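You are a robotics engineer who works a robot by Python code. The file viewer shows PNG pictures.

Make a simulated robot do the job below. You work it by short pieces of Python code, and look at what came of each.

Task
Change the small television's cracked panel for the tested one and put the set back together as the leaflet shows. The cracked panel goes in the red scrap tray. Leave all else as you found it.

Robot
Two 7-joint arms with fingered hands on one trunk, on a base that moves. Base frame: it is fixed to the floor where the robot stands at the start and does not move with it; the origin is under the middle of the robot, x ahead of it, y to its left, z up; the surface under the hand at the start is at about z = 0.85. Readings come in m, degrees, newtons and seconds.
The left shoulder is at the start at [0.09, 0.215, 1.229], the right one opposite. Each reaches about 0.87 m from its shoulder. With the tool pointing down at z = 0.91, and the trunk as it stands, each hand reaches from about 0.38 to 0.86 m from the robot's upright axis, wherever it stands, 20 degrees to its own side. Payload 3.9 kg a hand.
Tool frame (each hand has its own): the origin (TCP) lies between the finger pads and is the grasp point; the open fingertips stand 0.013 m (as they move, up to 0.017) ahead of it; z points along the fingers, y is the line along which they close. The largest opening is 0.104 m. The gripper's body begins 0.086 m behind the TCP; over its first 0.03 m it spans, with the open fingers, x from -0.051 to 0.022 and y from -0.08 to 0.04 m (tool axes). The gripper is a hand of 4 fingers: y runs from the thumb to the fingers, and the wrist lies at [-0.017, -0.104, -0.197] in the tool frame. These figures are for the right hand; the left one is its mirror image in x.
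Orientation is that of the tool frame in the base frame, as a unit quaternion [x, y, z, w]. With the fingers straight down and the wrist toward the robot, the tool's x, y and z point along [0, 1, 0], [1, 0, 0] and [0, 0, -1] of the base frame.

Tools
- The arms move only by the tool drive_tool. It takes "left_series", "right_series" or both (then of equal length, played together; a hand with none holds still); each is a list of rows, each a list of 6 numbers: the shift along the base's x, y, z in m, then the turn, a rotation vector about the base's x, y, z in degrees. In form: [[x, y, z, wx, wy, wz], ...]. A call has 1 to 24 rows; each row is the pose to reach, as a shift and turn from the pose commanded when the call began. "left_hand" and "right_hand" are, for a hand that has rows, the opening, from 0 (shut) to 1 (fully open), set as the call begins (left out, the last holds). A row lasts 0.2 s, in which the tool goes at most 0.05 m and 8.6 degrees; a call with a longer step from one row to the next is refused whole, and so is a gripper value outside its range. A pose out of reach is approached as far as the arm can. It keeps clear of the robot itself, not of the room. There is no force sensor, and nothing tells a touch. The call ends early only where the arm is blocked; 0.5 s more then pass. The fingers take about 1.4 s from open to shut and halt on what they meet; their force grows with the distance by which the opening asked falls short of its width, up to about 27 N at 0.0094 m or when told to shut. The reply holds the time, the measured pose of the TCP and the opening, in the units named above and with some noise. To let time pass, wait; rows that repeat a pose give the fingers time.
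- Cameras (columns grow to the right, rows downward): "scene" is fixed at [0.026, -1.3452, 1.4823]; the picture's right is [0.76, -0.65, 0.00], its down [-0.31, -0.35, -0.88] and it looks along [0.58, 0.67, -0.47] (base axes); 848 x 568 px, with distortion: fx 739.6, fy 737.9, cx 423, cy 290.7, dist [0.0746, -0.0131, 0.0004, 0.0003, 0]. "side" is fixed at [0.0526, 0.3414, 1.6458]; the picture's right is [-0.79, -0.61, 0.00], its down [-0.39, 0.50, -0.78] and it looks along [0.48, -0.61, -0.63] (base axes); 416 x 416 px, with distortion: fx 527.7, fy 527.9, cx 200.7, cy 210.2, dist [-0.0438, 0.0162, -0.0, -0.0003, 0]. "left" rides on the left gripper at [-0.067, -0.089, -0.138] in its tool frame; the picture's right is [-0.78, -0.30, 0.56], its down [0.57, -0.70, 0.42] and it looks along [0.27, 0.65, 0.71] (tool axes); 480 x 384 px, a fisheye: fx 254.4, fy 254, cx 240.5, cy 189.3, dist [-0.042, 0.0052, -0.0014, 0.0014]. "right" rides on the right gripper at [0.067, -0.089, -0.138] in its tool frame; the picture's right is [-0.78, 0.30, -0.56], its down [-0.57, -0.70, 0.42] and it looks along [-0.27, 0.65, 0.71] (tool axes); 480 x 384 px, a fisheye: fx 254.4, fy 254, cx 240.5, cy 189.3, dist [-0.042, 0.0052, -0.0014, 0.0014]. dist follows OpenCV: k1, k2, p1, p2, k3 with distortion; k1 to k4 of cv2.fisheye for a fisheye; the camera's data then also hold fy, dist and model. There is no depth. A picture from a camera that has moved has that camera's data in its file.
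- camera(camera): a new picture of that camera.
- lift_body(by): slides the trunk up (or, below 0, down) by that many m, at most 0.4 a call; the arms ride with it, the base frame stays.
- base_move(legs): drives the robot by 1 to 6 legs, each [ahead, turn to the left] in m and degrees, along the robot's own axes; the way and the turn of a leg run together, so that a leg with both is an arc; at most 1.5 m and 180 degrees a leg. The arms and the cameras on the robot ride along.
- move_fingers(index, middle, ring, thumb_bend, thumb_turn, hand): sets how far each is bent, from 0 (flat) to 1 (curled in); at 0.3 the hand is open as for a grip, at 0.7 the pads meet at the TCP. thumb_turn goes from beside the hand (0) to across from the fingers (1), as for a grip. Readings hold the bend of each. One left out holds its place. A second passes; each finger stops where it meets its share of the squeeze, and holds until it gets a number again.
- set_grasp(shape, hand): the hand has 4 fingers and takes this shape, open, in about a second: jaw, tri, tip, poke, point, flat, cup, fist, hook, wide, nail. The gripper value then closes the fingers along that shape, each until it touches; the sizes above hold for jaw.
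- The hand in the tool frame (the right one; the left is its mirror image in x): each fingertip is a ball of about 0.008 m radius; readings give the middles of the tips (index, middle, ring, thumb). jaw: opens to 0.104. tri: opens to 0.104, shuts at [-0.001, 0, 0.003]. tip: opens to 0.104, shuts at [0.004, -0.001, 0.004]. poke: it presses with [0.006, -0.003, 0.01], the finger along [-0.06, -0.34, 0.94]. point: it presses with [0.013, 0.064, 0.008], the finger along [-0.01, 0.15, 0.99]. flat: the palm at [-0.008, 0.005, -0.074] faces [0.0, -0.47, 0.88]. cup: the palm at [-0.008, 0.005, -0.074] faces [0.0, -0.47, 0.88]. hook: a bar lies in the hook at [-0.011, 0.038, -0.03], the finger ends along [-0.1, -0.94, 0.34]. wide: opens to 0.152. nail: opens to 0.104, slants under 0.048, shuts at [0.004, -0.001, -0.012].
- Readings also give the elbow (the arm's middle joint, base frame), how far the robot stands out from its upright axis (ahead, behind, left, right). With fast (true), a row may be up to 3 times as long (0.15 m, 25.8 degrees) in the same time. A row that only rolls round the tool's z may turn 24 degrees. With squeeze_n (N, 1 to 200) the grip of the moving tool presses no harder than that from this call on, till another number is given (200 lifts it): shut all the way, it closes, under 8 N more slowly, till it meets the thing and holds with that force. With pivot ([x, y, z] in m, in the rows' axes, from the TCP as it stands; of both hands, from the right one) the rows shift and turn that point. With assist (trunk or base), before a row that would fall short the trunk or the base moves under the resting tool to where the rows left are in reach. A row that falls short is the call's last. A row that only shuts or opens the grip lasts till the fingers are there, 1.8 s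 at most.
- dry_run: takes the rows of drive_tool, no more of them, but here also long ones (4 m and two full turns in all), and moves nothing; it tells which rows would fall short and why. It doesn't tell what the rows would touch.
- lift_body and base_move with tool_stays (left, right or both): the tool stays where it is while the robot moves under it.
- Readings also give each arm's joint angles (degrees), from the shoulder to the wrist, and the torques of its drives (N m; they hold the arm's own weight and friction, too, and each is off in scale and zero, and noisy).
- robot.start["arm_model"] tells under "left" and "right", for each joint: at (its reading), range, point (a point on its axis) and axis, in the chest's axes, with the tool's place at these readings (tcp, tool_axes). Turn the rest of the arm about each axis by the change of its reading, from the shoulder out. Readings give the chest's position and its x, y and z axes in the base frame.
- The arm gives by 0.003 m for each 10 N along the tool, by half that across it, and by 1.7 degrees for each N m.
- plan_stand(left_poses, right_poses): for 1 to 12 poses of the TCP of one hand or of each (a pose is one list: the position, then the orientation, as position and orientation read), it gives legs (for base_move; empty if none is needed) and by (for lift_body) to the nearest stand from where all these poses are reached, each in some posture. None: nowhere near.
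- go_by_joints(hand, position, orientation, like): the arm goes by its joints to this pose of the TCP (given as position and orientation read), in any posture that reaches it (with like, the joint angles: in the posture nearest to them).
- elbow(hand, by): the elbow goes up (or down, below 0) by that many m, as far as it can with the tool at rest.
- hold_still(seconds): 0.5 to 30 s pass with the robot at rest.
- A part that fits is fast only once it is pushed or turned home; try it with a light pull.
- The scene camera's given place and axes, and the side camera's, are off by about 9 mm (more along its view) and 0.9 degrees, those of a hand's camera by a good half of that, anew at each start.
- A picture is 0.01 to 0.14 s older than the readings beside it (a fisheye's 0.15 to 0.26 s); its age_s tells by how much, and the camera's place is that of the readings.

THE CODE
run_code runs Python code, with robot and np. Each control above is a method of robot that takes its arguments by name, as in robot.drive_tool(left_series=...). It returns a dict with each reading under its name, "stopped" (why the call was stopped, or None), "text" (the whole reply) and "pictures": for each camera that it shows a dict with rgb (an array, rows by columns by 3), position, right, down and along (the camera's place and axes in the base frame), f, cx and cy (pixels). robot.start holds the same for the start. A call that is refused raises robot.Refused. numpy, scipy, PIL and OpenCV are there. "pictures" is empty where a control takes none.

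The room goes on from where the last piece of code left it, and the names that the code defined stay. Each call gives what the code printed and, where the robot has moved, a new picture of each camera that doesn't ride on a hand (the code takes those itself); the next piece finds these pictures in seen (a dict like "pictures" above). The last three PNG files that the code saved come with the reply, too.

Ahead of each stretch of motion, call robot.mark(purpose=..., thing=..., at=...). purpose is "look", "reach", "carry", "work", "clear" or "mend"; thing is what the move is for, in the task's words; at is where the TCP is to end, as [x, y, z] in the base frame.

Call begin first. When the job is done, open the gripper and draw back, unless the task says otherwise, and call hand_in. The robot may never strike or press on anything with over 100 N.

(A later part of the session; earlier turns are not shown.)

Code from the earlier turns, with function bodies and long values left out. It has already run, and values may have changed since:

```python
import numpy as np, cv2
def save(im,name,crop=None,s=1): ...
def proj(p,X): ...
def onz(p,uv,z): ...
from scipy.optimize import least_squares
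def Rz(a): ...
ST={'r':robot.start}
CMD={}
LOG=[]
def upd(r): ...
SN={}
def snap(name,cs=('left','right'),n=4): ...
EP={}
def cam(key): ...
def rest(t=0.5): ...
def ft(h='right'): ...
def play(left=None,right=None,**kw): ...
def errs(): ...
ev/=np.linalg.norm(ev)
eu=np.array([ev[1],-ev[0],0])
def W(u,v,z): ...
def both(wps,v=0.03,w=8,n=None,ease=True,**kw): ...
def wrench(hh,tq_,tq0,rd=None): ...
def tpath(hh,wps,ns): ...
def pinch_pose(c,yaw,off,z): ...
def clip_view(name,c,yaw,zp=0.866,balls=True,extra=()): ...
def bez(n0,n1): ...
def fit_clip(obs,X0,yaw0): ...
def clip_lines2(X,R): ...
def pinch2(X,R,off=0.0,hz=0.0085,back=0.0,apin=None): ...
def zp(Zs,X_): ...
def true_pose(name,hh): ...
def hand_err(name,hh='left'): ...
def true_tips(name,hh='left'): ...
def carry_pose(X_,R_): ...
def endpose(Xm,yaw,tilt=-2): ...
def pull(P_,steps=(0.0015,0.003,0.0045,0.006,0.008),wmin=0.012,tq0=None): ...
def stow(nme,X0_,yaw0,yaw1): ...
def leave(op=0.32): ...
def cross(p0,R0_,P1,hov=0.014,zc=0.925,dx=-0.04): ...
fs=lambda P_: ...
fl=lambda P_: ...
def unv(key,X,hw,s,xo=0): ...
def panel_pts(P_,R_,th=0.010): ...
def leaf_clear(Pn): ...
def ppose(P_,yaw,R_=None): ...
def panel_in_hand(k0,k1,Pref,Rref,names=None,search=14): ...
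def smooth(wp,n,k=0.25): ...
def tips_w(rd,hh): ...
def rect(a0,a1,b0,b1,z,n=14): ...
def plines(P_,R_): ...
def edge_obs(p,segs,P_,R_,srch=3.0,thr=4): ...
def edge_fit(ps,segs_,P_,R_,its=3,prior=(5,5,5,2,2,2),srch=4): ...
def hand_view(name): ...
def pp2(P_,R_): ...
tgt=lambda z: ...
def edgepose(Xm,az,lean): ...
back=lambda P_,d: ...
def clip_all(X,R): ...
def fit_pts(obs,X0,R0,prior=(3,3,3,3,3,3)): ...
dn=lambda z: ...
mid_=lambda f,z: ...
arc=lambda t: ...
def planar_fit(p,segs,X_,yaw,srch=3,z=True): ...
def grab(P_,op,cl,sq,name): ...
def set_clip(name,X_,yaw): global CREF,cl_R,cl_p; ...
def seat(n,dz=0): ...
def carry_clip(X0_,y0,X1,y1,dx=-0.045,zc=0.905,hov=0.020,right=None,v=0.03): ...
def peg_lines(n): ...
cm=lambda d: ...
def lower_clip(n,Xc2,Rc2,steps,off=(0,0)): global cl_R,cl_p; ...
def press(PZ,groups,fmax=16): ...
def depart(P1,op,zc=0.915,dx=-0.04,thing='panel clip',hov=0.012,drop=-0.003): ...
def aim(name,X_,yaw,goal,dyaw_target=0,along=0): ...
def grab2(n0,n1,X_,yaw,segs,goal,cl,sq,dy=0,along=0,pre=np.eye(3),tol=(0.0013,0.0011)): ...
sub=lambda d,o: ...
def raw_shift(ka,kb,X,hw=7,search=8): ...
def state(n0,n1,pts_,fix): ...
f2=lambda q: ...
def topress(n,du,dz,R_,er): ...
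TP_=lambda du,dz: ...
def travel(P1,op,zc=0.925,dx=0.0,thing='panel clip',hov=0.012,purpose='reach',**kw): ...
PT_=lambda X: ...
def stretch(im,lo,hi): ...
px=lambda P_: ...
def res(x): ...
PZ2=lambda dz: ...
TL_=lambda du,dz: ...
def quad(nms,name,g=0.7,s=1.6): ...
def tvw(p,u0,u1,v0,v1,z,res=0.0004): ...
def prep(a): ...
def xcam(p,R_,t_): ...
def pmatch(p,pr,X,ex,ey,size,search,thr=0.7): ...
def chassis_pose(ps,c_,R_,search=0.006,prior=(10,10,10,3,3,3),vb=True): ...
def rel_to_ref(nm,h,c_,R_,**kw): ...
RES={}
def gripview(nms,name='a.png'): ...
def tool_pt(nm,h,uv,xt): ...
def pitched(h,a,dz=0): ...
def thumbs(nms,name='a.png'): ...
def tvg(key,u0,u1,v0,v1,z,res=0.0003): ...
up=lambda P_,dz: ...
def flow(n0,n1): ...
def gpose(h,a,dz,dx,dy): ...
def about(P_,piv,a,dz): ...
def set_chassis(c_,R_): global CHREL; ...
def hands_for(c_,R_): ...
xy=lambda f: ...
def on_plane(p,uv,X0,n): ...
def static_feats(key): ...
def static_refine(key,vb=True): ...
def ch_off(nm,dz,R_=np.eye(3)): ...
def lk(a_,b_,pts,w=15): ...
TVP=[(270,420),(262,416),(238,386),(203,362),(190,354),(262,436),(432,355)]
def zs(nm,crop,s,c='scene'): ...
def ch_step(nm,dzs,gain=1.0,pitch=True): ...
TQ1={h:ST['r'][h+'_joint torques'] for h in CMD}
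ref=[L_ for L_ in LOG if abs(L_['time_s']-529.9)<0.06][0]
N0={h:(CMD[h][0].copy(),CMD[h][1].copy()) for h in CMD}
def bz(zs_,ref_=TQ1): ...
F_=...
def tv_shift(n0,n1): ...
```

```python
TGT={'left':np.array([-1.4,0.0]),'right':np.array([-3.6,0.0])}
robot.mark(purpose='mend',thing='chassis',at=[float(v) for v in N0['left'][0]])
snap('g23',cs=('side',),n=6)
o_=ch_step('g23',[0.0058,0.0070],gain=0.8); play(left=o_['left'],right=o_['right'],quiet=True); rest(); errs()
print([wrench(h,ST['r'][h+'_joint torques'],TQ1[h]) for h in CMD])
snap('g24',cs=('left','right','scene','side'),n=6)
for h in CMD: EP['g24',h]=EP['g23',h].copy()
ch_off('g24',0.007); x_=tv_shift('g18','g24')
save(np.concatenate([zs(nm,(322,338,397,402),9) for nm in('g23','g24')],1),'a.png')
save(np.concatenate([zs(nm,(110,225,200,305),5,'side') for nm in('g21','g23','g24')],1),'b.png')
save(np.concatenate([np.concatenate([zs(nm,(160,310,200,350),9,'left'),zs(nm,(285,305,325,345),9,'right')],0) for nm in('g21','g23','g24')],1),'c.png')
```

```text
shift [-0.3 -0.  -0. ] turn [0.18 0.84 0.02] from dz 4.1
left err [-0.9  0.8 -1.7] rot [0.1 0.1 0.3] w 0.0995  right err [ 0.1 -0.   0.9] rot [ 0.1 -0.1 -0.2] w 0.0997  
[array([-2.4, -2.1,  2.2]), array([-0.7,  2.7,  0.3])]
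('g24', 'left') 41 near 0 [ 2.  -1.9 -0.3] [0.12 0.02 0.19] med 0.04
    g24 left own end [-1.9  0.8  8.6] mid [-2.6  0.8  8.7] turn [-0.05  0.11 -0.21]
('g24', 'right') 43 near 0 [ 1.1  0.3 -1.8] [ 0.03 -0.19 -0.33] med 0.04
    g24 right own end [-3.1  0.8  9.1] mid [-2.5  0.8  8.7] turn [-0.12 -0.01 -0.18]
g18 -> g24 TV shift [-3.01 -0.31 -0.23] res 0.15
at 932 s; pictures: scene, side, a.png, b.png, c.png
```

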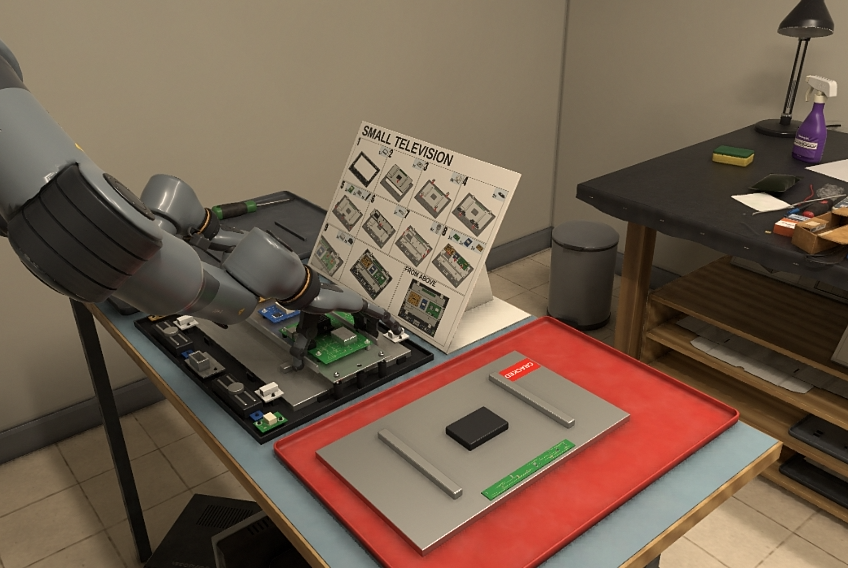

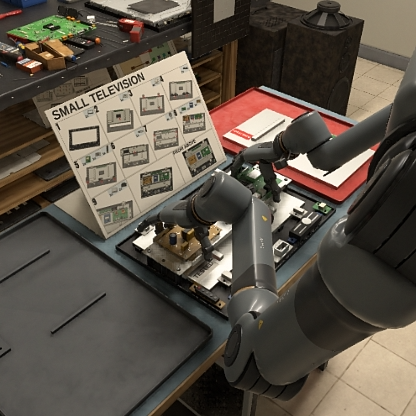

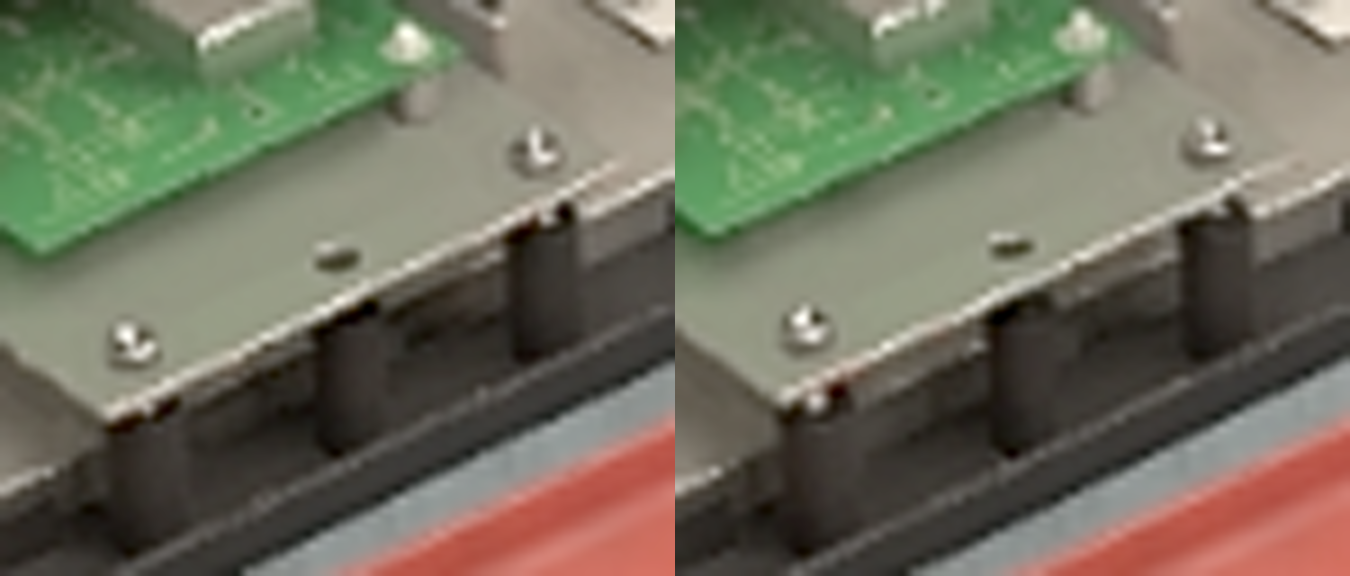

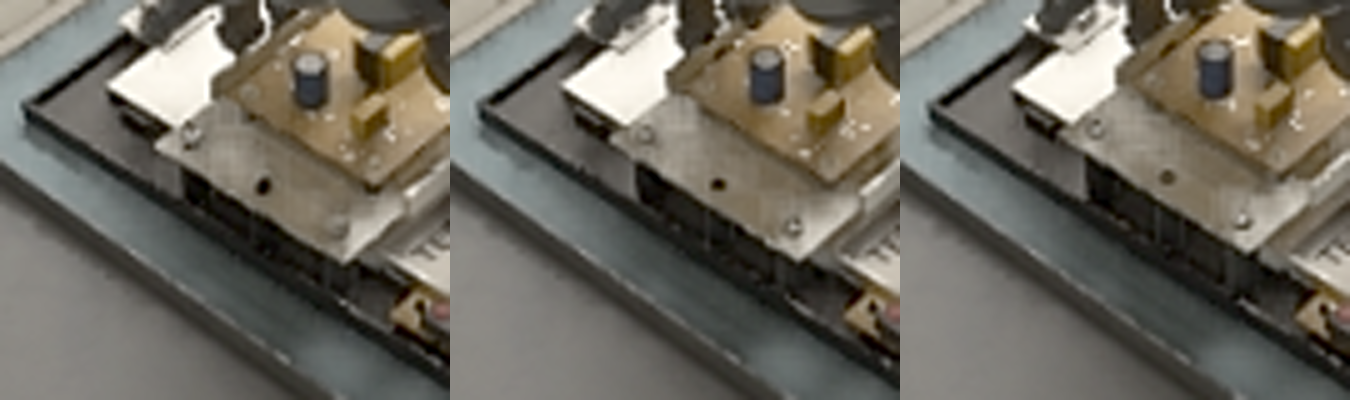

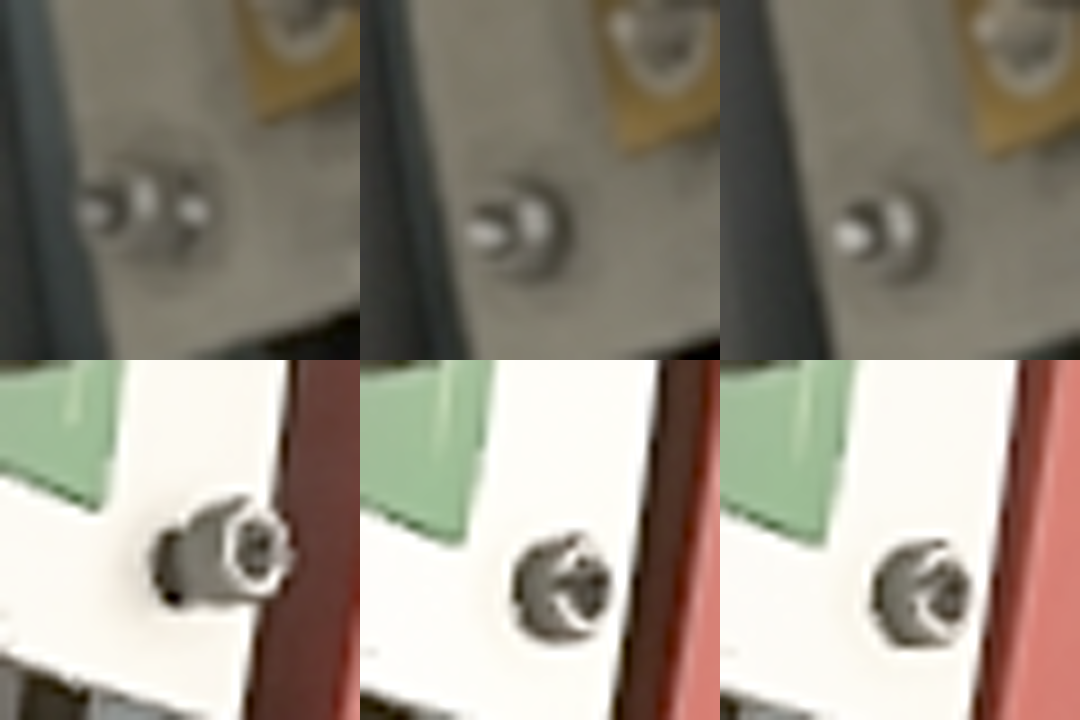

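```python
TGT={'left':np.array([-2.0,0.3]),'right':np.array([-3.6,0.3])}
TQ2={h:ST['r'][h+'_joint torques'] for h in CMD}
o_=ch_step('g24',[0.0068,0.0045,0.002,0.0,-0.0015],gain=0.9); play(left=o_['left'],right=o_['right'],quiet=True); errs()
print([wrench(h,ST['r'][h+'_joint torques'],TQ2[h]) for h in CMD])
snap('g25',cs=('left','right','scene'),n=3)
for h in CMD: EP['g25',h]=EP['g24',h].copy()
ch_off('g25',0.0)
ok=all(RES['g25',h][2][2]<0.8805 for h in CMD)
if ok:
    N0={h:(CMD[h][0].copy(),CMD[h][1].copy()) for h in CMD}
    robot.mark(purpose='work',thing='chassis',at=[float(v) for v in N0['left'][0]-[0,0,0.003]])
    bz([-0.003,-0.006,-0.0085],TQ2); rest()
    snap('g26',cs=('left','right','scene'),n=3)
    for h in CMD: EP['g26',h]=EP['g25',h].copy()
    ch_off('g26',0.0); tv_shift('g18','g26')
    save(np.concatenate([zs(nm,(322,338,397,402),6) for nm in('g22','g25','g26')],1),'a.png'); ft('left'); ft('right')
```

```text
shift [-0.3 -0.4 -0. ] turn [ 0.07  0.05 -0.04] from dz 8.8
left err [-1.9 -0.3  0.4] rot [-0.   0.   0.4] w 0.0999  right err [-0.6  0.8  1.6] rot [-0.  -0.2 -0.1] w 0.0997  
[array([-1.5, -0.9, -2.9]), array([ 0.3, -0.6, -5.3])]
('g25', 'left') 42 near 0 [ 1.3 -2.8  1.4] [0.12 0.1  0.21] med 0.03
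    g25 left own end [-2.5 -0.4  2. ] mid [-3.1 -0.4  0.9] turn [ 0.33 -0.07 -0.17]
('g25', 'right') 43 near 0 [ 1.2  1.1 -2.5] [ 0.01 -0.19 -0.44] med 0.04
    g25 right own end [-3.7 -0.1  0.2] mid [-2.9 -0.1  0.8] turn [ 0.17  0.   -0.23]
left err [-1.  -0.7  9.2] rot [-0.1 -0.4  0.5] w 0.0999  right err [-0.5 -0.7  9.4] rot [-0.2 -0.3  0. ] w 0.0997  
-0.0085 [array([  2.6,  -6.2, -19.2]), array([  2.4,   4.9, -20.9])]
('g26', 'left') 43 near 0 [ 0.2 -1.3 -0.7] [0.12 0.08 0.2 ] med 0.04
    g26 left own end [-2.5 -0.3  0.1] mid [-3.  -0.3 -0.2] turn [ 0.09  0.06 -0.16]
('g26', 'right') 43 near 0 [ 1.5  1.9 -3.2] [-0.03 -0.27 -0.31] med 0.05
    g26 right own end [-3.6 -0.2  0.1] mid [-3.  -0.2 -0.1] turn [-0.05  0.04 -0.17]
g18 -> g26 TV shift [-3.01 -0.37 -0.23] res 0.17
[[-11.5, 45.2, 4.4], [10.9, 43.8, 4.3], [36.9, 83.9, -11.0], [-1.6, -67.8, -3.8]] [0.4, 0.43, 0.12, 0.0, 0.96] 0.0999
[[11.0, 44.7, 2.4], [-10.9, 43.6, 2.2], [-36.4, 83.1, -11.6], [3.2, -70.0, -4.1]] [0.42, 0.44, 0.12, 0.0, 0.95] 0.0998
at 935 s; pictures: scene, side, a.png
```

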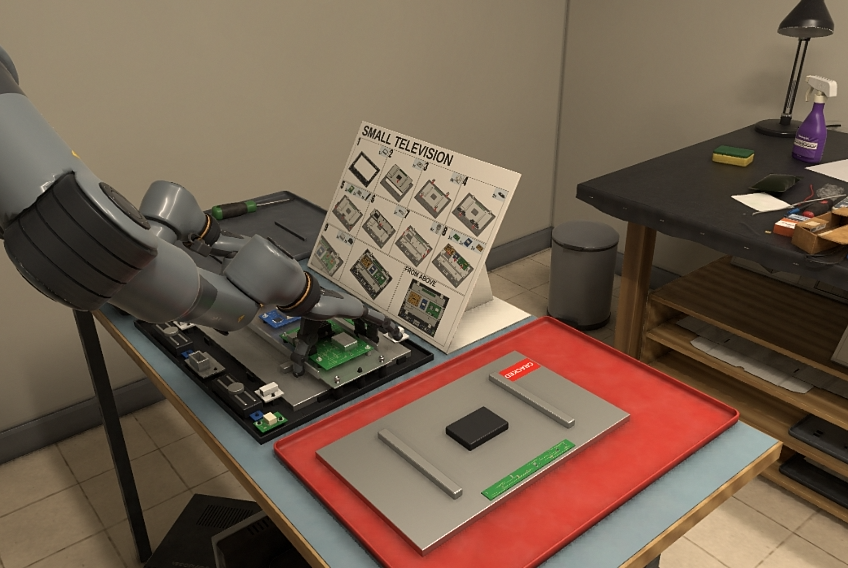

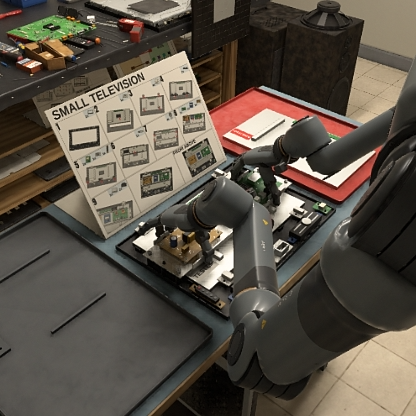

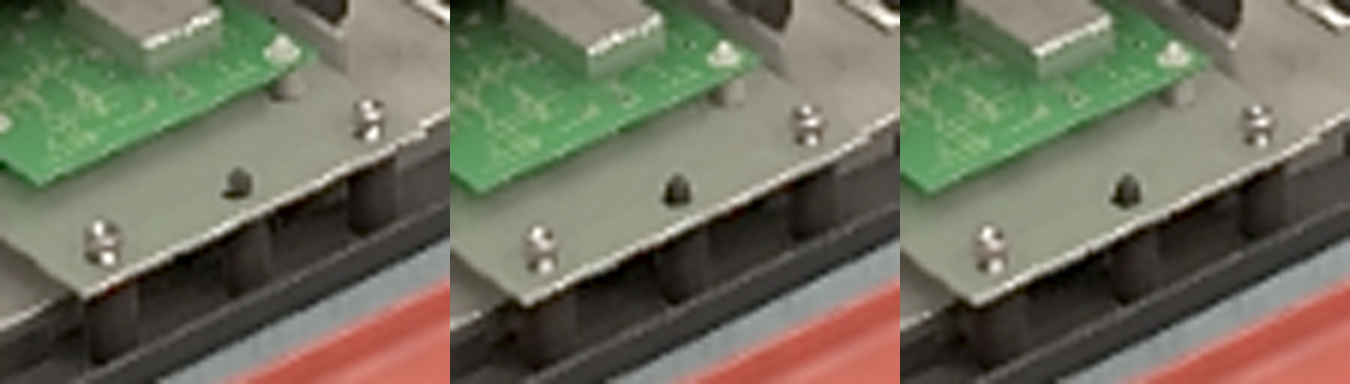

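```python
def bz2(zl,zr):
    play(left=[up(N0['left'],z) for z in zl],right=[up(N0['right'],z) for z in zr],quiet=True); rest(); errs(); F_=[wrench(h,ST['r'][h+'_joint torques'],TQ2[h]) for h in CMD]; print(zl[-1],zr[-1],F_); return F_
F_=bz2([-0.005,-0.0015,0.0008],[-0.005,-0.001,0.0015])
zl=0.0008+np.clip((2.5-F_[0][2])/2200,0,0.002); zr=0.0015+np.clip((2.5-F_[1][2])/2200,0,0.002)
if max(zl-0.0008,zr-0.0015)>0.0004: F_=bz2([zl],[zr])
snap('g27',cs=('left','right','scene'),n=4)
for h in CMD: EP['g27',h]=EP['g26',h].copy()
ch_off('g27',0.0); tv_shift('g18','g27')
save(np.concatenate([zs(nm,(322,338,397,402),8) for nm in('g26','g27')],1),'a.png')
```

```text
left err [-1.   0.6 -0.5] rot [-0.   0.   0.4] w 0.0999  right err [-0.1 -1.   0.8] rot [ 0.1 -0.1 -0. ] w 0.0996  
0.0008 0.0015 [array([ 0.2, -0.9, -3.4]), array([ 2. ,  1.8, -4. ])]
left err [ 0.3  0.6 -2.1] rot [-0.   0.   0.4] w 0.0999  right err [-0.4  1.3 -0.6] rot [ 0.1 -0.1 -0. ] w 0.0996  
0.0028 0.0035 [array([ 1.7, -1.6, -2.5]), array([ 1. ,  1.5, -1.5])]
('g27', 'left') 42 near 0 [ 0.5 -0.7 -2.5] [0.16 0.03 0.34] med 0.04
    g27 left own end [-2.5  0.   1.5] mid [-3.4  0.   1.5] turn [-0.02 -0.06 -0.24]
('g27', 'right') 44 near 0 [ 2.7  1.4 -1.7] [ 0.03 -0.19 -0.27] med 0.04
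    g27 right own end [-4.1  0.2  2. ] mid [-3.1  0.2  1.6] turn [-0.13 -0.02 -0.28]
g18 -> g27 TV shift [-3.05 -0.31 -0.22] res 0.15
at 937 s; pictures: scene, side, a.png
```

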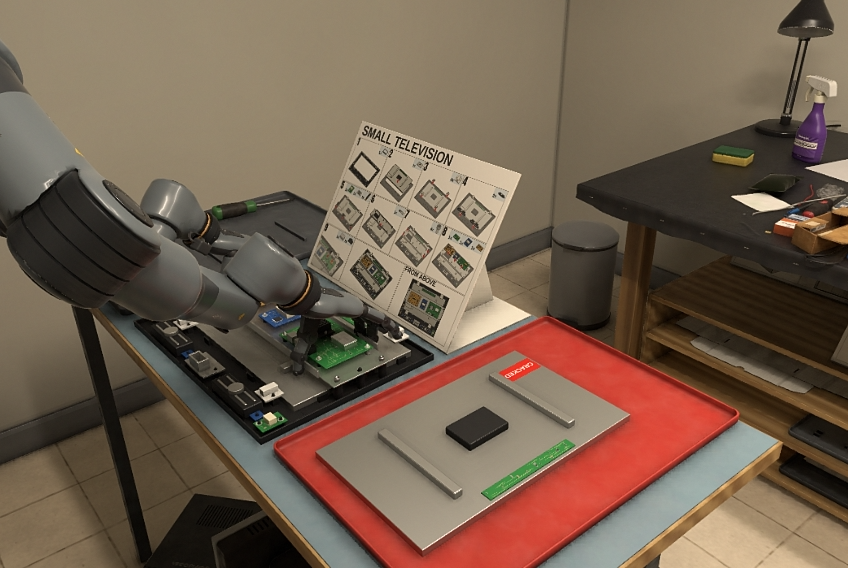

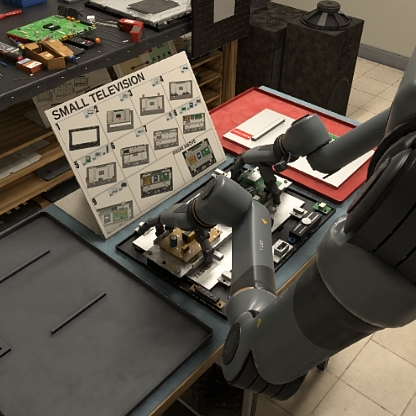

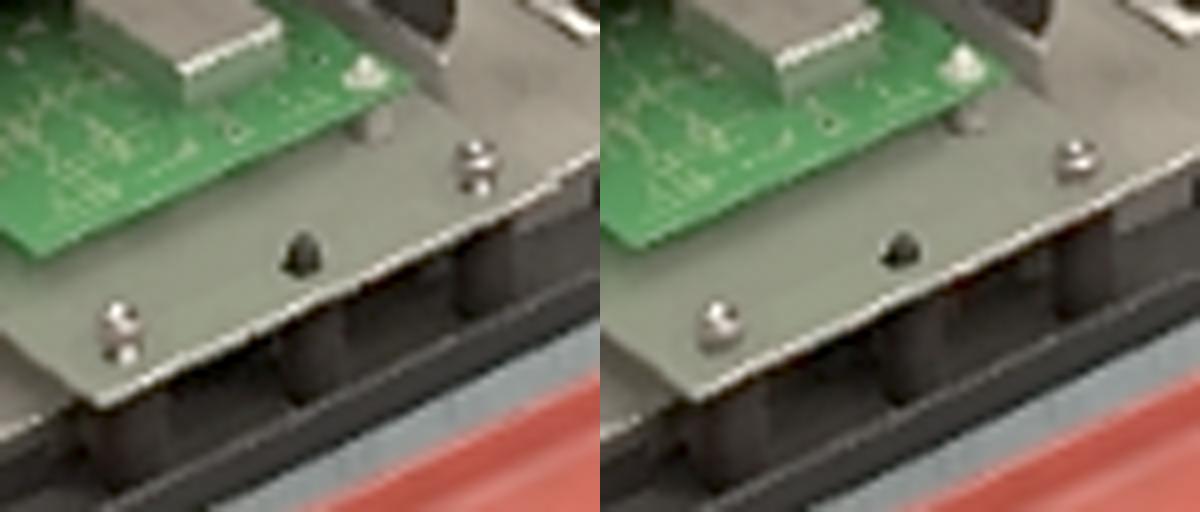

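```python
Rl=CMD['left'][1]
thumbs(['g21','g26','g27'],'b.png')
play(left=[up(N0['left'],-0.001)],right=[up(N0['right'],-0.001)],quiet=True); errs()
# hand pose from the chassis: faces centred, tips level with the lower half of the flange
N1={}
for h,sg in(('left',1),('right',-1)):
    pt,Rt=true_pose('g27',h); cc,RR=RES['g27',h][2:]; X=Rt.T@(cc+RR@(sg*0.128*ev)-pt); print(h,'chassis middle in the tool frame',np.round(X*1e3,1))
    P_=about((SN['g27',h]['cmd'][0]-[0,0,0.0017],CMD[h][1]),(0,X[1],X[2]),-3.0,0)
    N1[h]=(P_[0]+P_[1][:,1]*(X[1]+0.0035)+[0,0,-X[2]+0.0025],P_[1]); print(np.round(N1[h][0],4),np.round(N0[h][0],4))
```

```text
[-60.2  -7.1] [-59.2 -20.1] [44.6  0.7] [ 45.5 -12.2] g21 left
[-62.7  -8.5] [-61.7 -21.5] [42.  -0.7] [ 43.  -13.6] g21 right
[-61.1  -7.1] [-60.3 -20. ] [43.8 -0.9] [ 44.5 -13.9] g26 left
[-63.8 -11.1] [-63.  -24.1] [40.9 -4.6] [ 41.7 -17.6] g26 right
[-62.5  -9.8] [-61.8 -22.8] [42.4 -4.5] [ 43.  -17.5] g27 left
[-65.5  -9.4] [-64.7 -22.4] [39.4 -3.5] [ 40.1 -16.5] g27 right
left err [-0.8  0.3  0.3] rot [-0.  -0.2  0.4] w 0.0999  right err [-1.1 -1.9  2. ] rot [-0.2 -0.2 -0.1] w 0.0996  
left chassis middle in the tool frame [ -0.1 -10.1  -7.2]
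[ 0.5738 -0.2832  0.8847] [ 0.5807 -0.2835  0.8745]
right chassis middle in the tool frame [  0.1 -13.1  -6.5]
[ 0.5637 -0.5408  0.8828] [ 0.5736 -0.5412  0.8727]
at 938 s; pictures: scene, side, b.png
```

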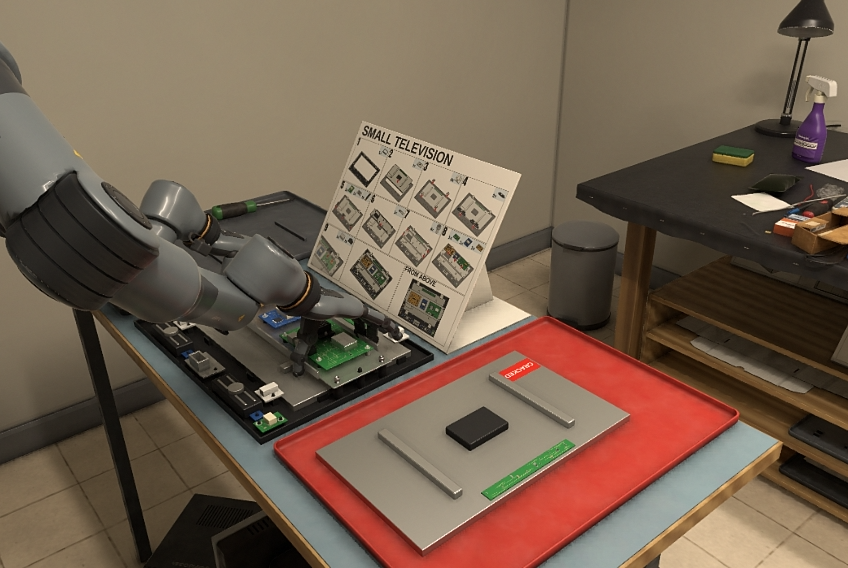

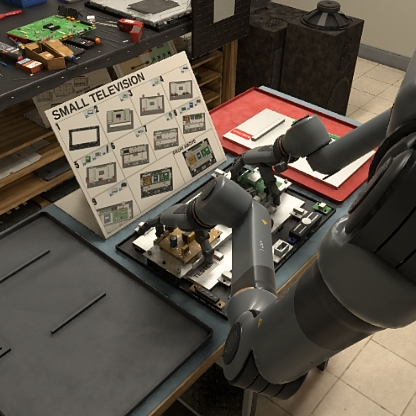

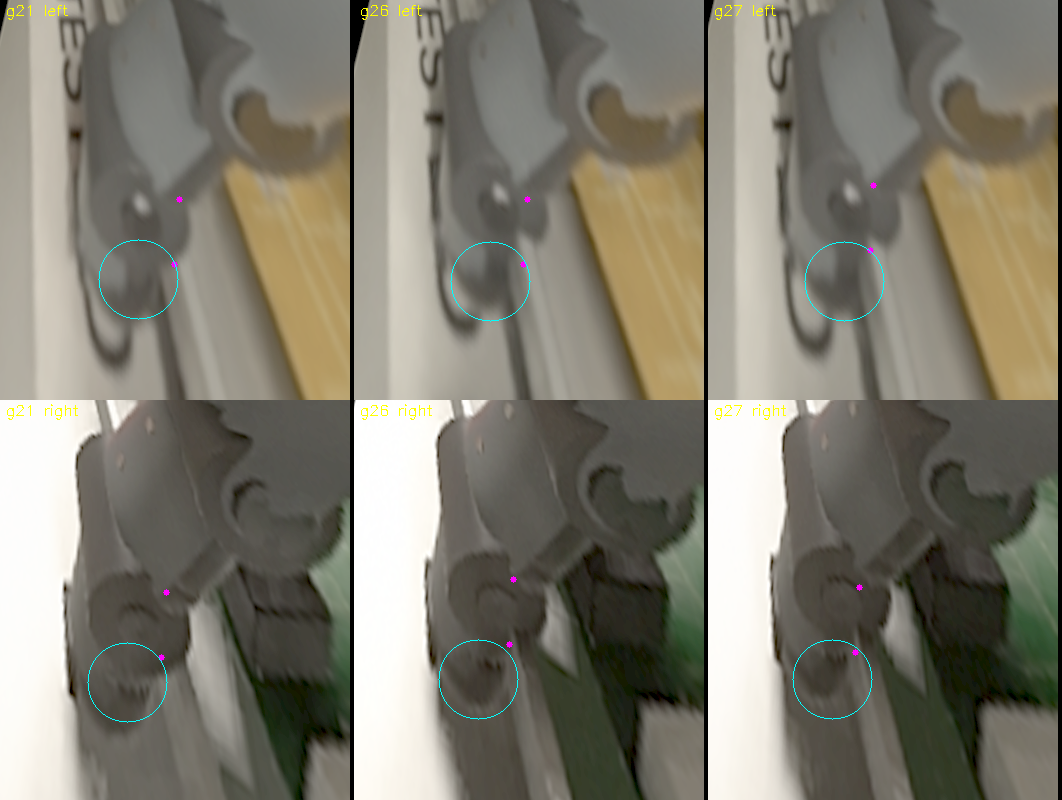

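```python
N1={'left':(np.r_[N1['left'][0][:2],0.8825],N1['left'][1]),'right':(np.r_[N1['right'][0][:2],0.8812],N1['right'][1])}
robot.mark(purpose='mend',thing='chassis',at=[float(v) for v in N1['left'][0]])
play(left=[up(N0['left'],0.0005)]*4,right=[up(N0['right'],0.0005)]*4,lh=0.86,rh=0.86,quiet=True); ft('left'); ft('right')
if min(ST['r'][h+'_fingertips'][1][1] for h in CMD)>0.06:
    both([(N1['left'],N1['right'])],n=3,quiet=True); errs()
    TQ3={h:ST['r'][h+'_joint torques'] for h in CMD}
    play(left=[N1['left']],right=[N1['right']],lh=0.55,rh=0.55,squeeze_n=22,quiet=True); errs(); ft('left'); ft('right')
    N0=N1; robot.mark(purpose='work',thing='chassis',at=[float(v) for v in N0['left'][0]-[0,0,0.003]])
    F_=bz([-0.003,-0.006,-0.0085],TQ3)
    if max(F_[0][2],F_[1][2])>-18: F_=bz([-0.0115],TQ3)
    ft('left'); ft('right')
snap('g28',cs=('left','right','scene'),n=3)
for h in CMD: EP['g28',h]=EP['g26',h].copy()
ch_off('g28',0.0); tv_shift('g18','g28'); thumbs(['g26','g28'],'b.png')
save(zs('g28',(280,300,420,402),8),'a.png')
```

```text
STOPPED: stopped in row 4 (right hand): the arm was blocked; the commanded pose is now the measured one
time_s: 939.3
left_position: [0.58, -0.2843, 0.8769]
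left_orientation: [0.722, 0.691, 0.019, 0.019]
left_width: 0.1326
left_shape: wide
left_bend: [0.2, 0.23, 0.18, 0.0, 0.96]
left_fingertips: [[-0.0138, 0.0706, -0.0028], [0.0109, 0.0735, -0.0043], [0.0369, 0.0768, -0.011], [-0.0012, -0.0827, -0.014]]
left_joint angles: [22.3, 3.9, -65.4, 78.7, -14.1, -62.2, 64.3]
left_joint torques: [9.26, -5.88, 2.68, 7.64, -1.18, 0.53, 0.08]
left_elbow: [0.2245, -0.017, 1.0927]
right_position: [0.5721, -0.5399, 0.8754]
right_orientation: [0.72, 0.694, 0.018, 0.016]
right_width: 0.1208
right_shape: wide
righ
left [ 0.58   -0.2843  0.8769] w 0.1326 q [22.3, 3.9, -65.4, 78.7, -14.1, -62.2, 64.3]  err mm [-0.7 -0.8  1.9] deg [ 0.08 -0.08 -0.21]
right [ 0.5721 -0.5399  0.8754] w 0.1208 q [-17.7, 66.7, -33.5, 110.7, -5.9, -38.4, 83.4]  err mm [-1.5  1.3  2.2] deg [0.24 0.24 0.2 ]
t 939.3 stand [ 0.0788 -0.2599 12.2572  1.3615]
[[-13.8, 70.6, -2.8], [10.9, 73.5, -4.3], [36.9, 76.8, -11.0], [-1.2, -82.7, -14.0]] [0.2, 0.23, 0.18, 0.0, 0.96] 0.1326
[[12.9, 62.4, 0.6], [-11.4, 61.3, 2.7], [-36.1, 72.4, -7.2], [-0.7, -79.6, -9.1]] [0.28, 0.29, 0.21, 0.0, 0.96] 0.1208
left err [ 0.6 -0.3 -2.4] rot [-0.5 -0.1  0. ] w 0.1285  right err [ 3.7 -0.  -1. ] rot [-0.1 -0.7  0.2] w 0.1051  
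STOPPED: stopped in row 1 (right hand): the arm was blocked; the commanded pose is now the measured one
time_s: 941.4
left_position: [0.5754, -0.2834, 0.885]
left_orientation: [0.72, 0.693, 0.002, 0.01]
left_width: 0.1163
left_shape: wide
left_bend: [0.33, 0.31, 0.35, 0.0, 0.97]
left_fingertips: [[-0.0109, 0.0556, 0.0044], [0.0109, 0.0596, 0.0037], [0.0342, 0.054, 0.0002], [0.0002, -0.0745, -0.0049]]
left_joint angles: [22.2, 3.9, -64.3, 81.1, -11.5, -64.8, 62.1]
left_joint torques: [8.73, -5.91, 2.17, 8.0, -0.85, 0.28, 0.09]
left_elbow: [0.226, -0.0154, 1.0958]
right_position: [0.5635, -0.5415, 0.8842]
right_orientation: [0.72, 0.694, 0.007, 0.005]
right_width: 0.0887
right_shape: wide
right_be
left [ 0.5754 -0.2834  0.885 ] w 0.1163 q [22.2, 3.9, -64.3, 81.1, -11.5, -64.8, 62.1]  err mm [ 1.6 -0.2  2.5] deg [-0.65 -0.96  0.11]
right [ 0.5635 -0.5415  0.8842] w 0.0887 q [-18.5, 69.8, -33.1, 113.6, -2.1, -39.3, 82.7]  err mm [-0.2 -0.7  3. ] deg [ 0.16 -0.97  0.19]
t 941.4 stand [ 0.0775 -0.2597 12.2224  1.3606]
left err [0. 0. 0.] rot [0. 0. 0.] w 0.1163  right err [0. 0. 0.] rot [0. 0. 0.] w 0.0887  
[[-10.9, 55.6, 4.4], [10.9, 59.6, 3.7], [34.2, 54.0, 0.2], [0.2, -74.5, -4.9]] [0.33, 0.31, 0.35, 0.0, 0.97] 0.1163
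[[12.1, 54.8, 2.5], [-11.4, 54.8, 4.1], [-34.0, 55.5, 0.1], [0.2, -61.7, 0.8]] [0.35, 0.34, 0.33, 0.37, 0.97] 0.0887
left err [ 1.3 -1.8 12.4] rot [-0.2 -0.2  0.2] w 0.1169  right err [ 4.5  0.3 12.2] rot [-0.3  0.  -0.3] w 0.0920  
-0.0085 [array([ -1.3,  -5.3, -25.6]), array([  3.3,   4.4, -21.5])]
[[-12.1, 52.5, 5.1], [11.1, 54.7, 3.8], [34.2, 52.5, -0.7], [0.9, -66.7, -2.8]] [0.34, 0.33, 0.35, 0.0, 0.98] 0.1169
[[10.1, 49.7, 3.2], [-10.9, 51.0, 2.8], [-34.6, 52.2, 1.0], [-2.7, -65.9, -0.7]] [0.38, 0.37, 0.35, 0.28, 0.99] 0.092
('g28', 'left') 42 near 0 [ 0.9 -1.3 -0.5] [ 0.09 -0.06  0.33] med 0.05
    g28 left own end [-3.  -0.2  0.1] mid [-4.  -0.2  0.3] turn [-0.06  0.15 -0.29]
('g28', 'right') 44 near 0 [ 0.9 -0.1 -2.5] [ 0.08 -0.39 -0.35] med 0.04
    g28 right own end [-4.9 -0.   0.3] mid [-3.8 -0.   0.1] turn [-0.06 -0.05 -0.32]
g18 -> g28 TV shift [-3.93 -0.42 -0.27] res 0.15
[-61.1  -7.1] [-60.3 -20. ] [43.8 -0.9] [ 44.5 -13.9] g26 left
[-63.8 -11.1] [-63.  -24.1] [40.9 -4.6] [ 41.7 -17.6] g26 right
[-58.3   7.4] [-58.2  -5.6] [46.7  8.2] [46.8 -4.8] g28 left
[-60.4   4.3] [-60.3  -8.7] [44.6  4.9] [44.7 -8.1] g28 right
at 943 s; pictures: scene, side, b.png, a.png
```

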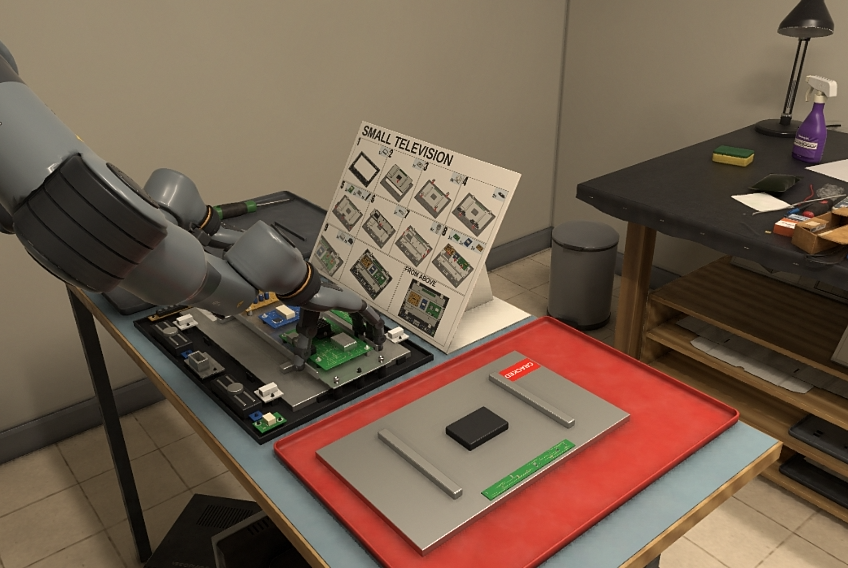

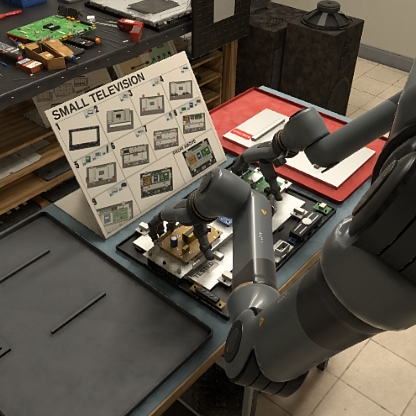

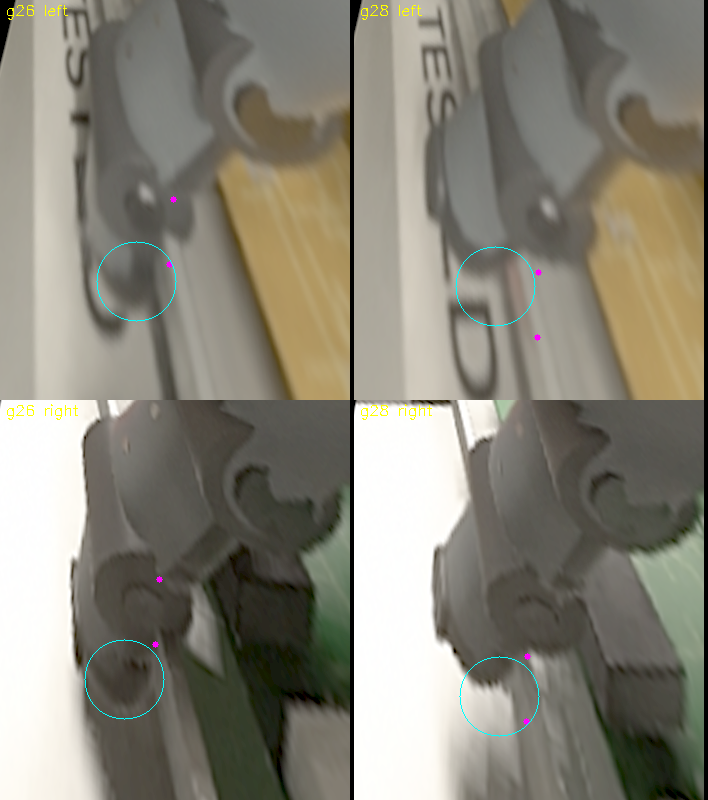

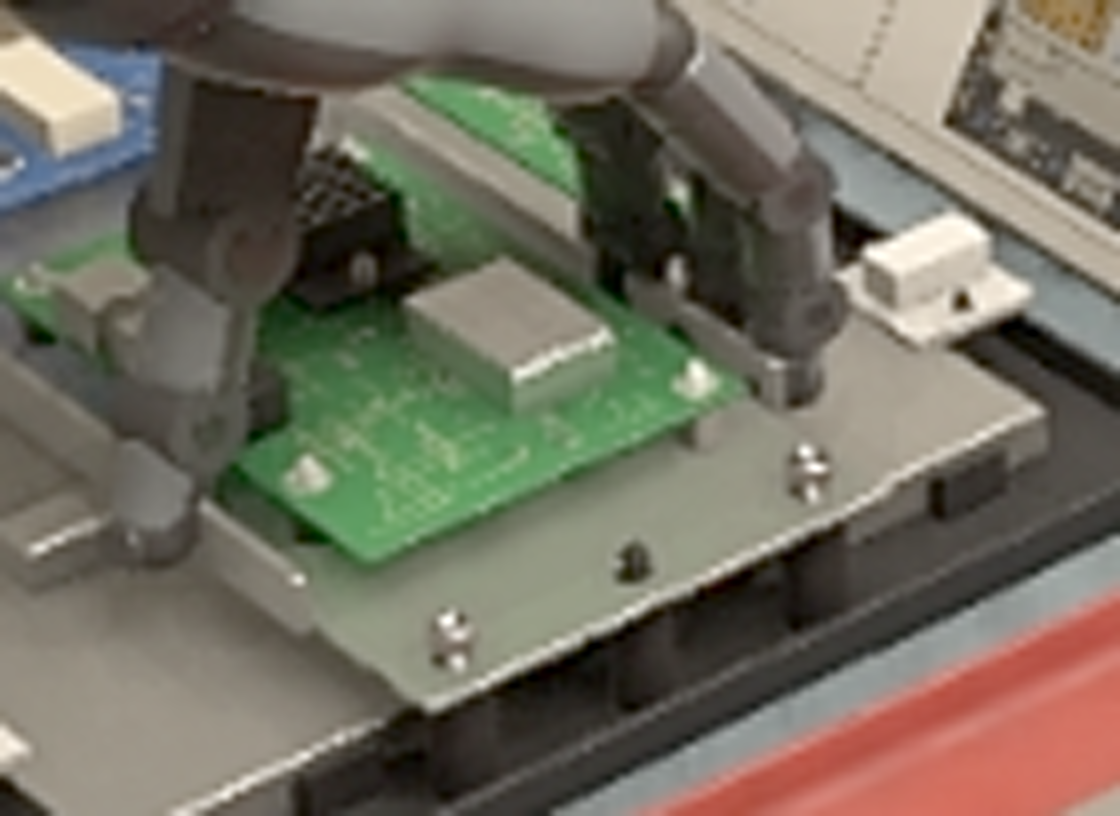

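```python
print(SN['c6','left']['cmd'][0],SN['c6','right']['cmd'][0])
SHF=np.array([-0.0041,0.0001,0])
N2={h:about((SN['c6',h]['cmd'][0]+SHF+np.array([-0.0005,0,0.0008])+(-0.002 if h=='left' else 0.002)*ev+(0.001 if h=='left' else -0.001)*eu,SN['c6',h]['cmd'][1]),(0,0.05,0),2.0,0) for h in CMD}
robot.mark(purpose='work',thing='chassis',at=[float(v) for v in N2['left'][0]])
play(left=[up(N0['left'],z) for z in(-0.003,0.002)],right=[up(N0['right'],z) for z in(-0.003,0.002)],quiet=True)
play(left=[up(N0['left'],0.002)],right=[up(N0['right'],0.002)],lh=0.84,rh=0.84,squeeze_n=200,quiet=True); ft('left'); ft('right')
both([(N2['left'],N2['right'])],n=3,quiet=True); rest(); errs(); ft('left'); ft('right')
TQ3={h:ST['r'][h+'_joint torques'] for h in CMD}
snap('g29',cs=('left','right','scene'),n=3)
for h in CMD: EP['g29',h]=EP['g26',h].copy()
ch_off('g29',0.0); tv_shift('g18','g29'); thumbs(['c5','g29'],'b.png')
```

```text
[ 0.57385425 -0.28095865  0.8765    ] [ 0.56651119 -0.54285573  0.8765    ]
[[-14.0, 69.6, -4.0], [10.4, 71.2, -3.0], [35.6, 70.5, -6.2], [0.2, -70.5, -4.0]] [0.24, 0.24, 0.22, 0.0, 0.97] 0.1265
[[13.9, 70.4, -4.3], [-11.5, 71.6, -2.8], [-35.6, 71.0, -6.6], [-0.6, -72.8, -5.3]] [0.24, 0.23, 0.22, 0.02, 0.97] 0.1293
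left err [ 0.7 -0.2 -0.8] rot [ 0.   0.9 -0. ] w 0.1287  right err [ 3.4  0.1 -2.5] rot [-0.   0.3 -0.2] w 0.1294  
[[-14.0, 69.6, -4.0], [10.4, 71.2, -3.0], [35.6, 70.5, -6.2], [-0.4, -71.7, -3.8]] [0.24, 0.24, 0.22, 0.02, 0.97] 0.1287
[[13.9, 70.4, -4.3], [-11.5, 71.6, -2.8], [-35.6, 71.0, -6.6], [0.4, -73.0, -5.4]] [0.24, 0.23, 0.22, 0.02, 0.97] 0.1294
('g29', 'left') 42 near 0 [ 1.8 -1.4 -1.1] [0.13 0.06 0.2 ] med 0.04
    g29 left own end [-1.6 -0.2  0.1] mid [-3.3 -0.2 -0.1] turn [ 0.06 -0.01 -0.49]
('g29', 'right') 43 near 0 [ 1.9  0.6 -2.7] [-0.05 -0.22 -0.32] med 0.05
    g29 right own end [-4.8 -0.2  0. ] mid [-3.1 -0.2 -0.1] turn [-0.03  0.06 -0.5 ]
g18 -> g29 TV shift [-3.92 -0.42 -0.27] res 0.16
[-52.7  -1.6] [-52.6 -14.6] [52.3 -1.2] [ 52.4 -14.2] c5 left
[-53.8  -1.8] [-53.8 -14.8] [51.2 -1.5] [ 51.2 -14.5] c5 right
[-53.5  -5.3] [-53.3 -18.3] [51.5 -3.3] [ 51.7 -16.3] g29 left
[-56.6  -9.1] [-56.2 -22.1] [48.3 -5.4] [ 48.8 -18.4] g29 right
at 950 s; pictures: scene, side, b.png
```

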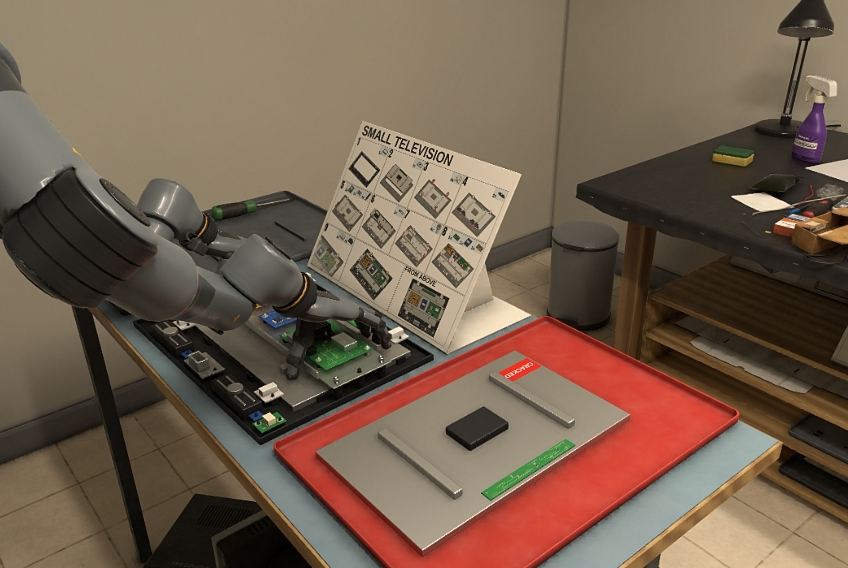

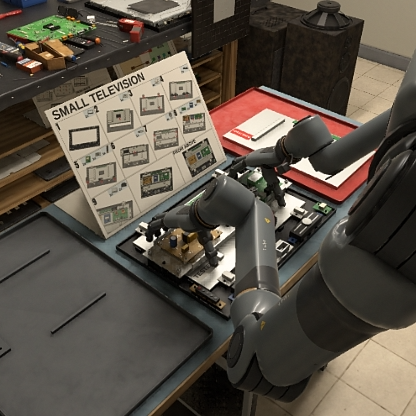

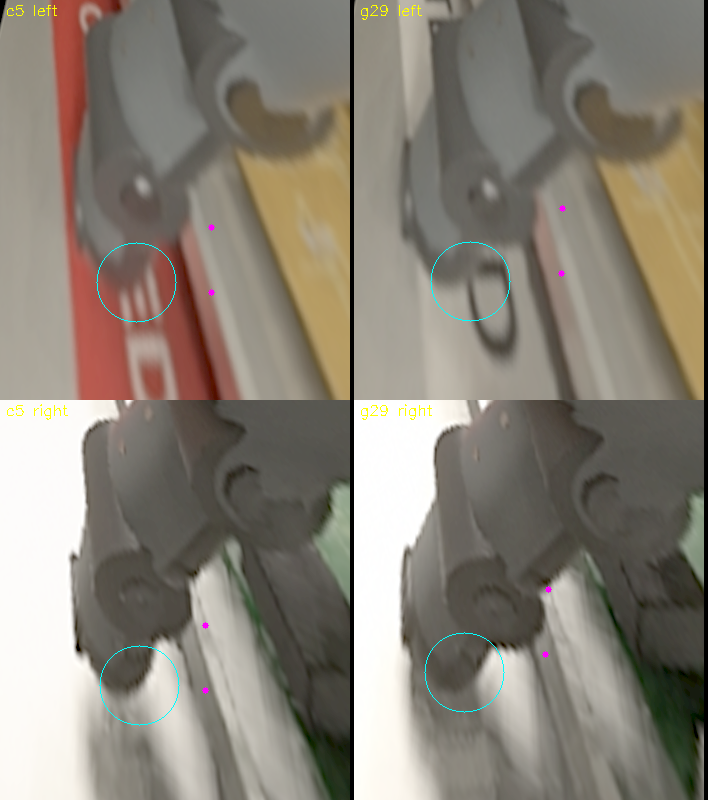

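```python
N2['right']=(N2['right'][0]+[-0.001,0,0.0025],N2['right'][1]); N2['left']=up(N2['left'],0.001)
play(left=[N2['left']],right=[N2['right']],quiet=True)
for h in('left','right'): upd(robot.move_fingers(hand=h,index=.40,middle=.40,ring=.2,thumb_bend=.40)); ft(h)
errs(); print([wrench(h,ST['r'][h+'_joint torques'],TQ3[h]) for h in CMD])
N0=N2; TQ2=TQ3
F_=bz2([0.002,0.004],[0.002,0.004])
snap('g30',cs=('left','right','scene'),n=3)
for h in CMD: EP['g30',h]=EP['g29',h].copy()
ch_off('g30',0.0); tv_shift('g18','g30'); thumbs(['g29','g30'],'b.png'); ft('left'); ft('right')
save(np.concatenate([zs(nm,(322,338,397,402),8) for nm in('g29','g30')],1),'a.png')
```

```text
[[-12.1, 54.8, 2.0], [10.7, 51.7, 3.5], [36.6, 72.9, -5.1], [-3.0, -61.3, 0.5]] [0.35, 0.36, 0.2, 0.39, 0.96] 0.1015
[[12.0, 53.8, 2.1], [-11.1, 51.8, 2.7], [-36.3, 73.2, -5.0], [3.6, -60.2, -0.2]] [0.36, 0.36, 0.2, 0.4, 0.96] 0.0996
left err [ 1.5 -1.9  0.3] rot [-0.   0.9 -0.2] w 0.1017  right err [ 4.4  0.5 -1.6] rot [ 0.2  0.2 -0.2] w 0.0996  
[array([-2.1,  1.1, -2.8]), array([-2.9, -0.2, -2.4])]
left err [ 1.9 -2.6 -1.9] rot [-0.   0.8 -0.2] w 0.1018  right err [ 4.5  1.8 -5.4] rot [-0.1  0.1  0.1] w 0.0995  
0.004 0.004 [array([-0.7,  0.4,  3.3]), array([-2.4,  0.3,  2.9])]
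('g30', 'left') 42 near 0 [ 1.7 -1.2 -1.9] [ 0.2  -0.01  0.17] med 0.04
    g30 left own end [-2.  -0.2  0.4] mid [-3.7 -0.2  0.2] turn [ 0.05 -0.38 -0.5 ]
('g30', 'right') 45 near 1 [ 2.7  0.7 -0.7] [ 0.04 -0.18 -0.28] med 0.04
    g30 right own end [-5.2 -0.4  0.5] mid [-3.6 -0.4  0.4] turn [-0.04 -0.33 -0.46]
g18 -> g30 TV shift [-3.98 -0.38 -0.26] res 0.2
[-53.5  -5.3] [-53.3 -18.3] [51.5 -3.3] [ 51.7 -16.3] g29 left
[-56.6  -9.1] [-56.2 -22.1] [48.3 -5.4] [ 48.8 -18.4] g29 right
[-55.2  -2.2] [-55.1 -15.2] [49.7 -0.6] [ 49.9 -13.6] g30 left
[-58.  -4.] [-57.6 -17. ] [46.9 -0.7] [ 47.3 -13.7] g30 right
[[-11.6, 55.7, 1.3], [11.2, 53.2, 4.3], [36.6, 72.9, -5.1], [-3.3, -59.5, 0.5]] [0.34, 0.35, 0.2, 0.37, 0.96] 0.1018
[[12.0, 53.8, 2.1], [-10.8, 53.0, 5.3], [-36.3, 73.2, -5.0], [4.1, -61.6, 0.3]] [0.36, 0.36, 0.2, 0.4, 0.96] 0.0995
at 954 s; pictures: scene, side, b.png, a.png
```

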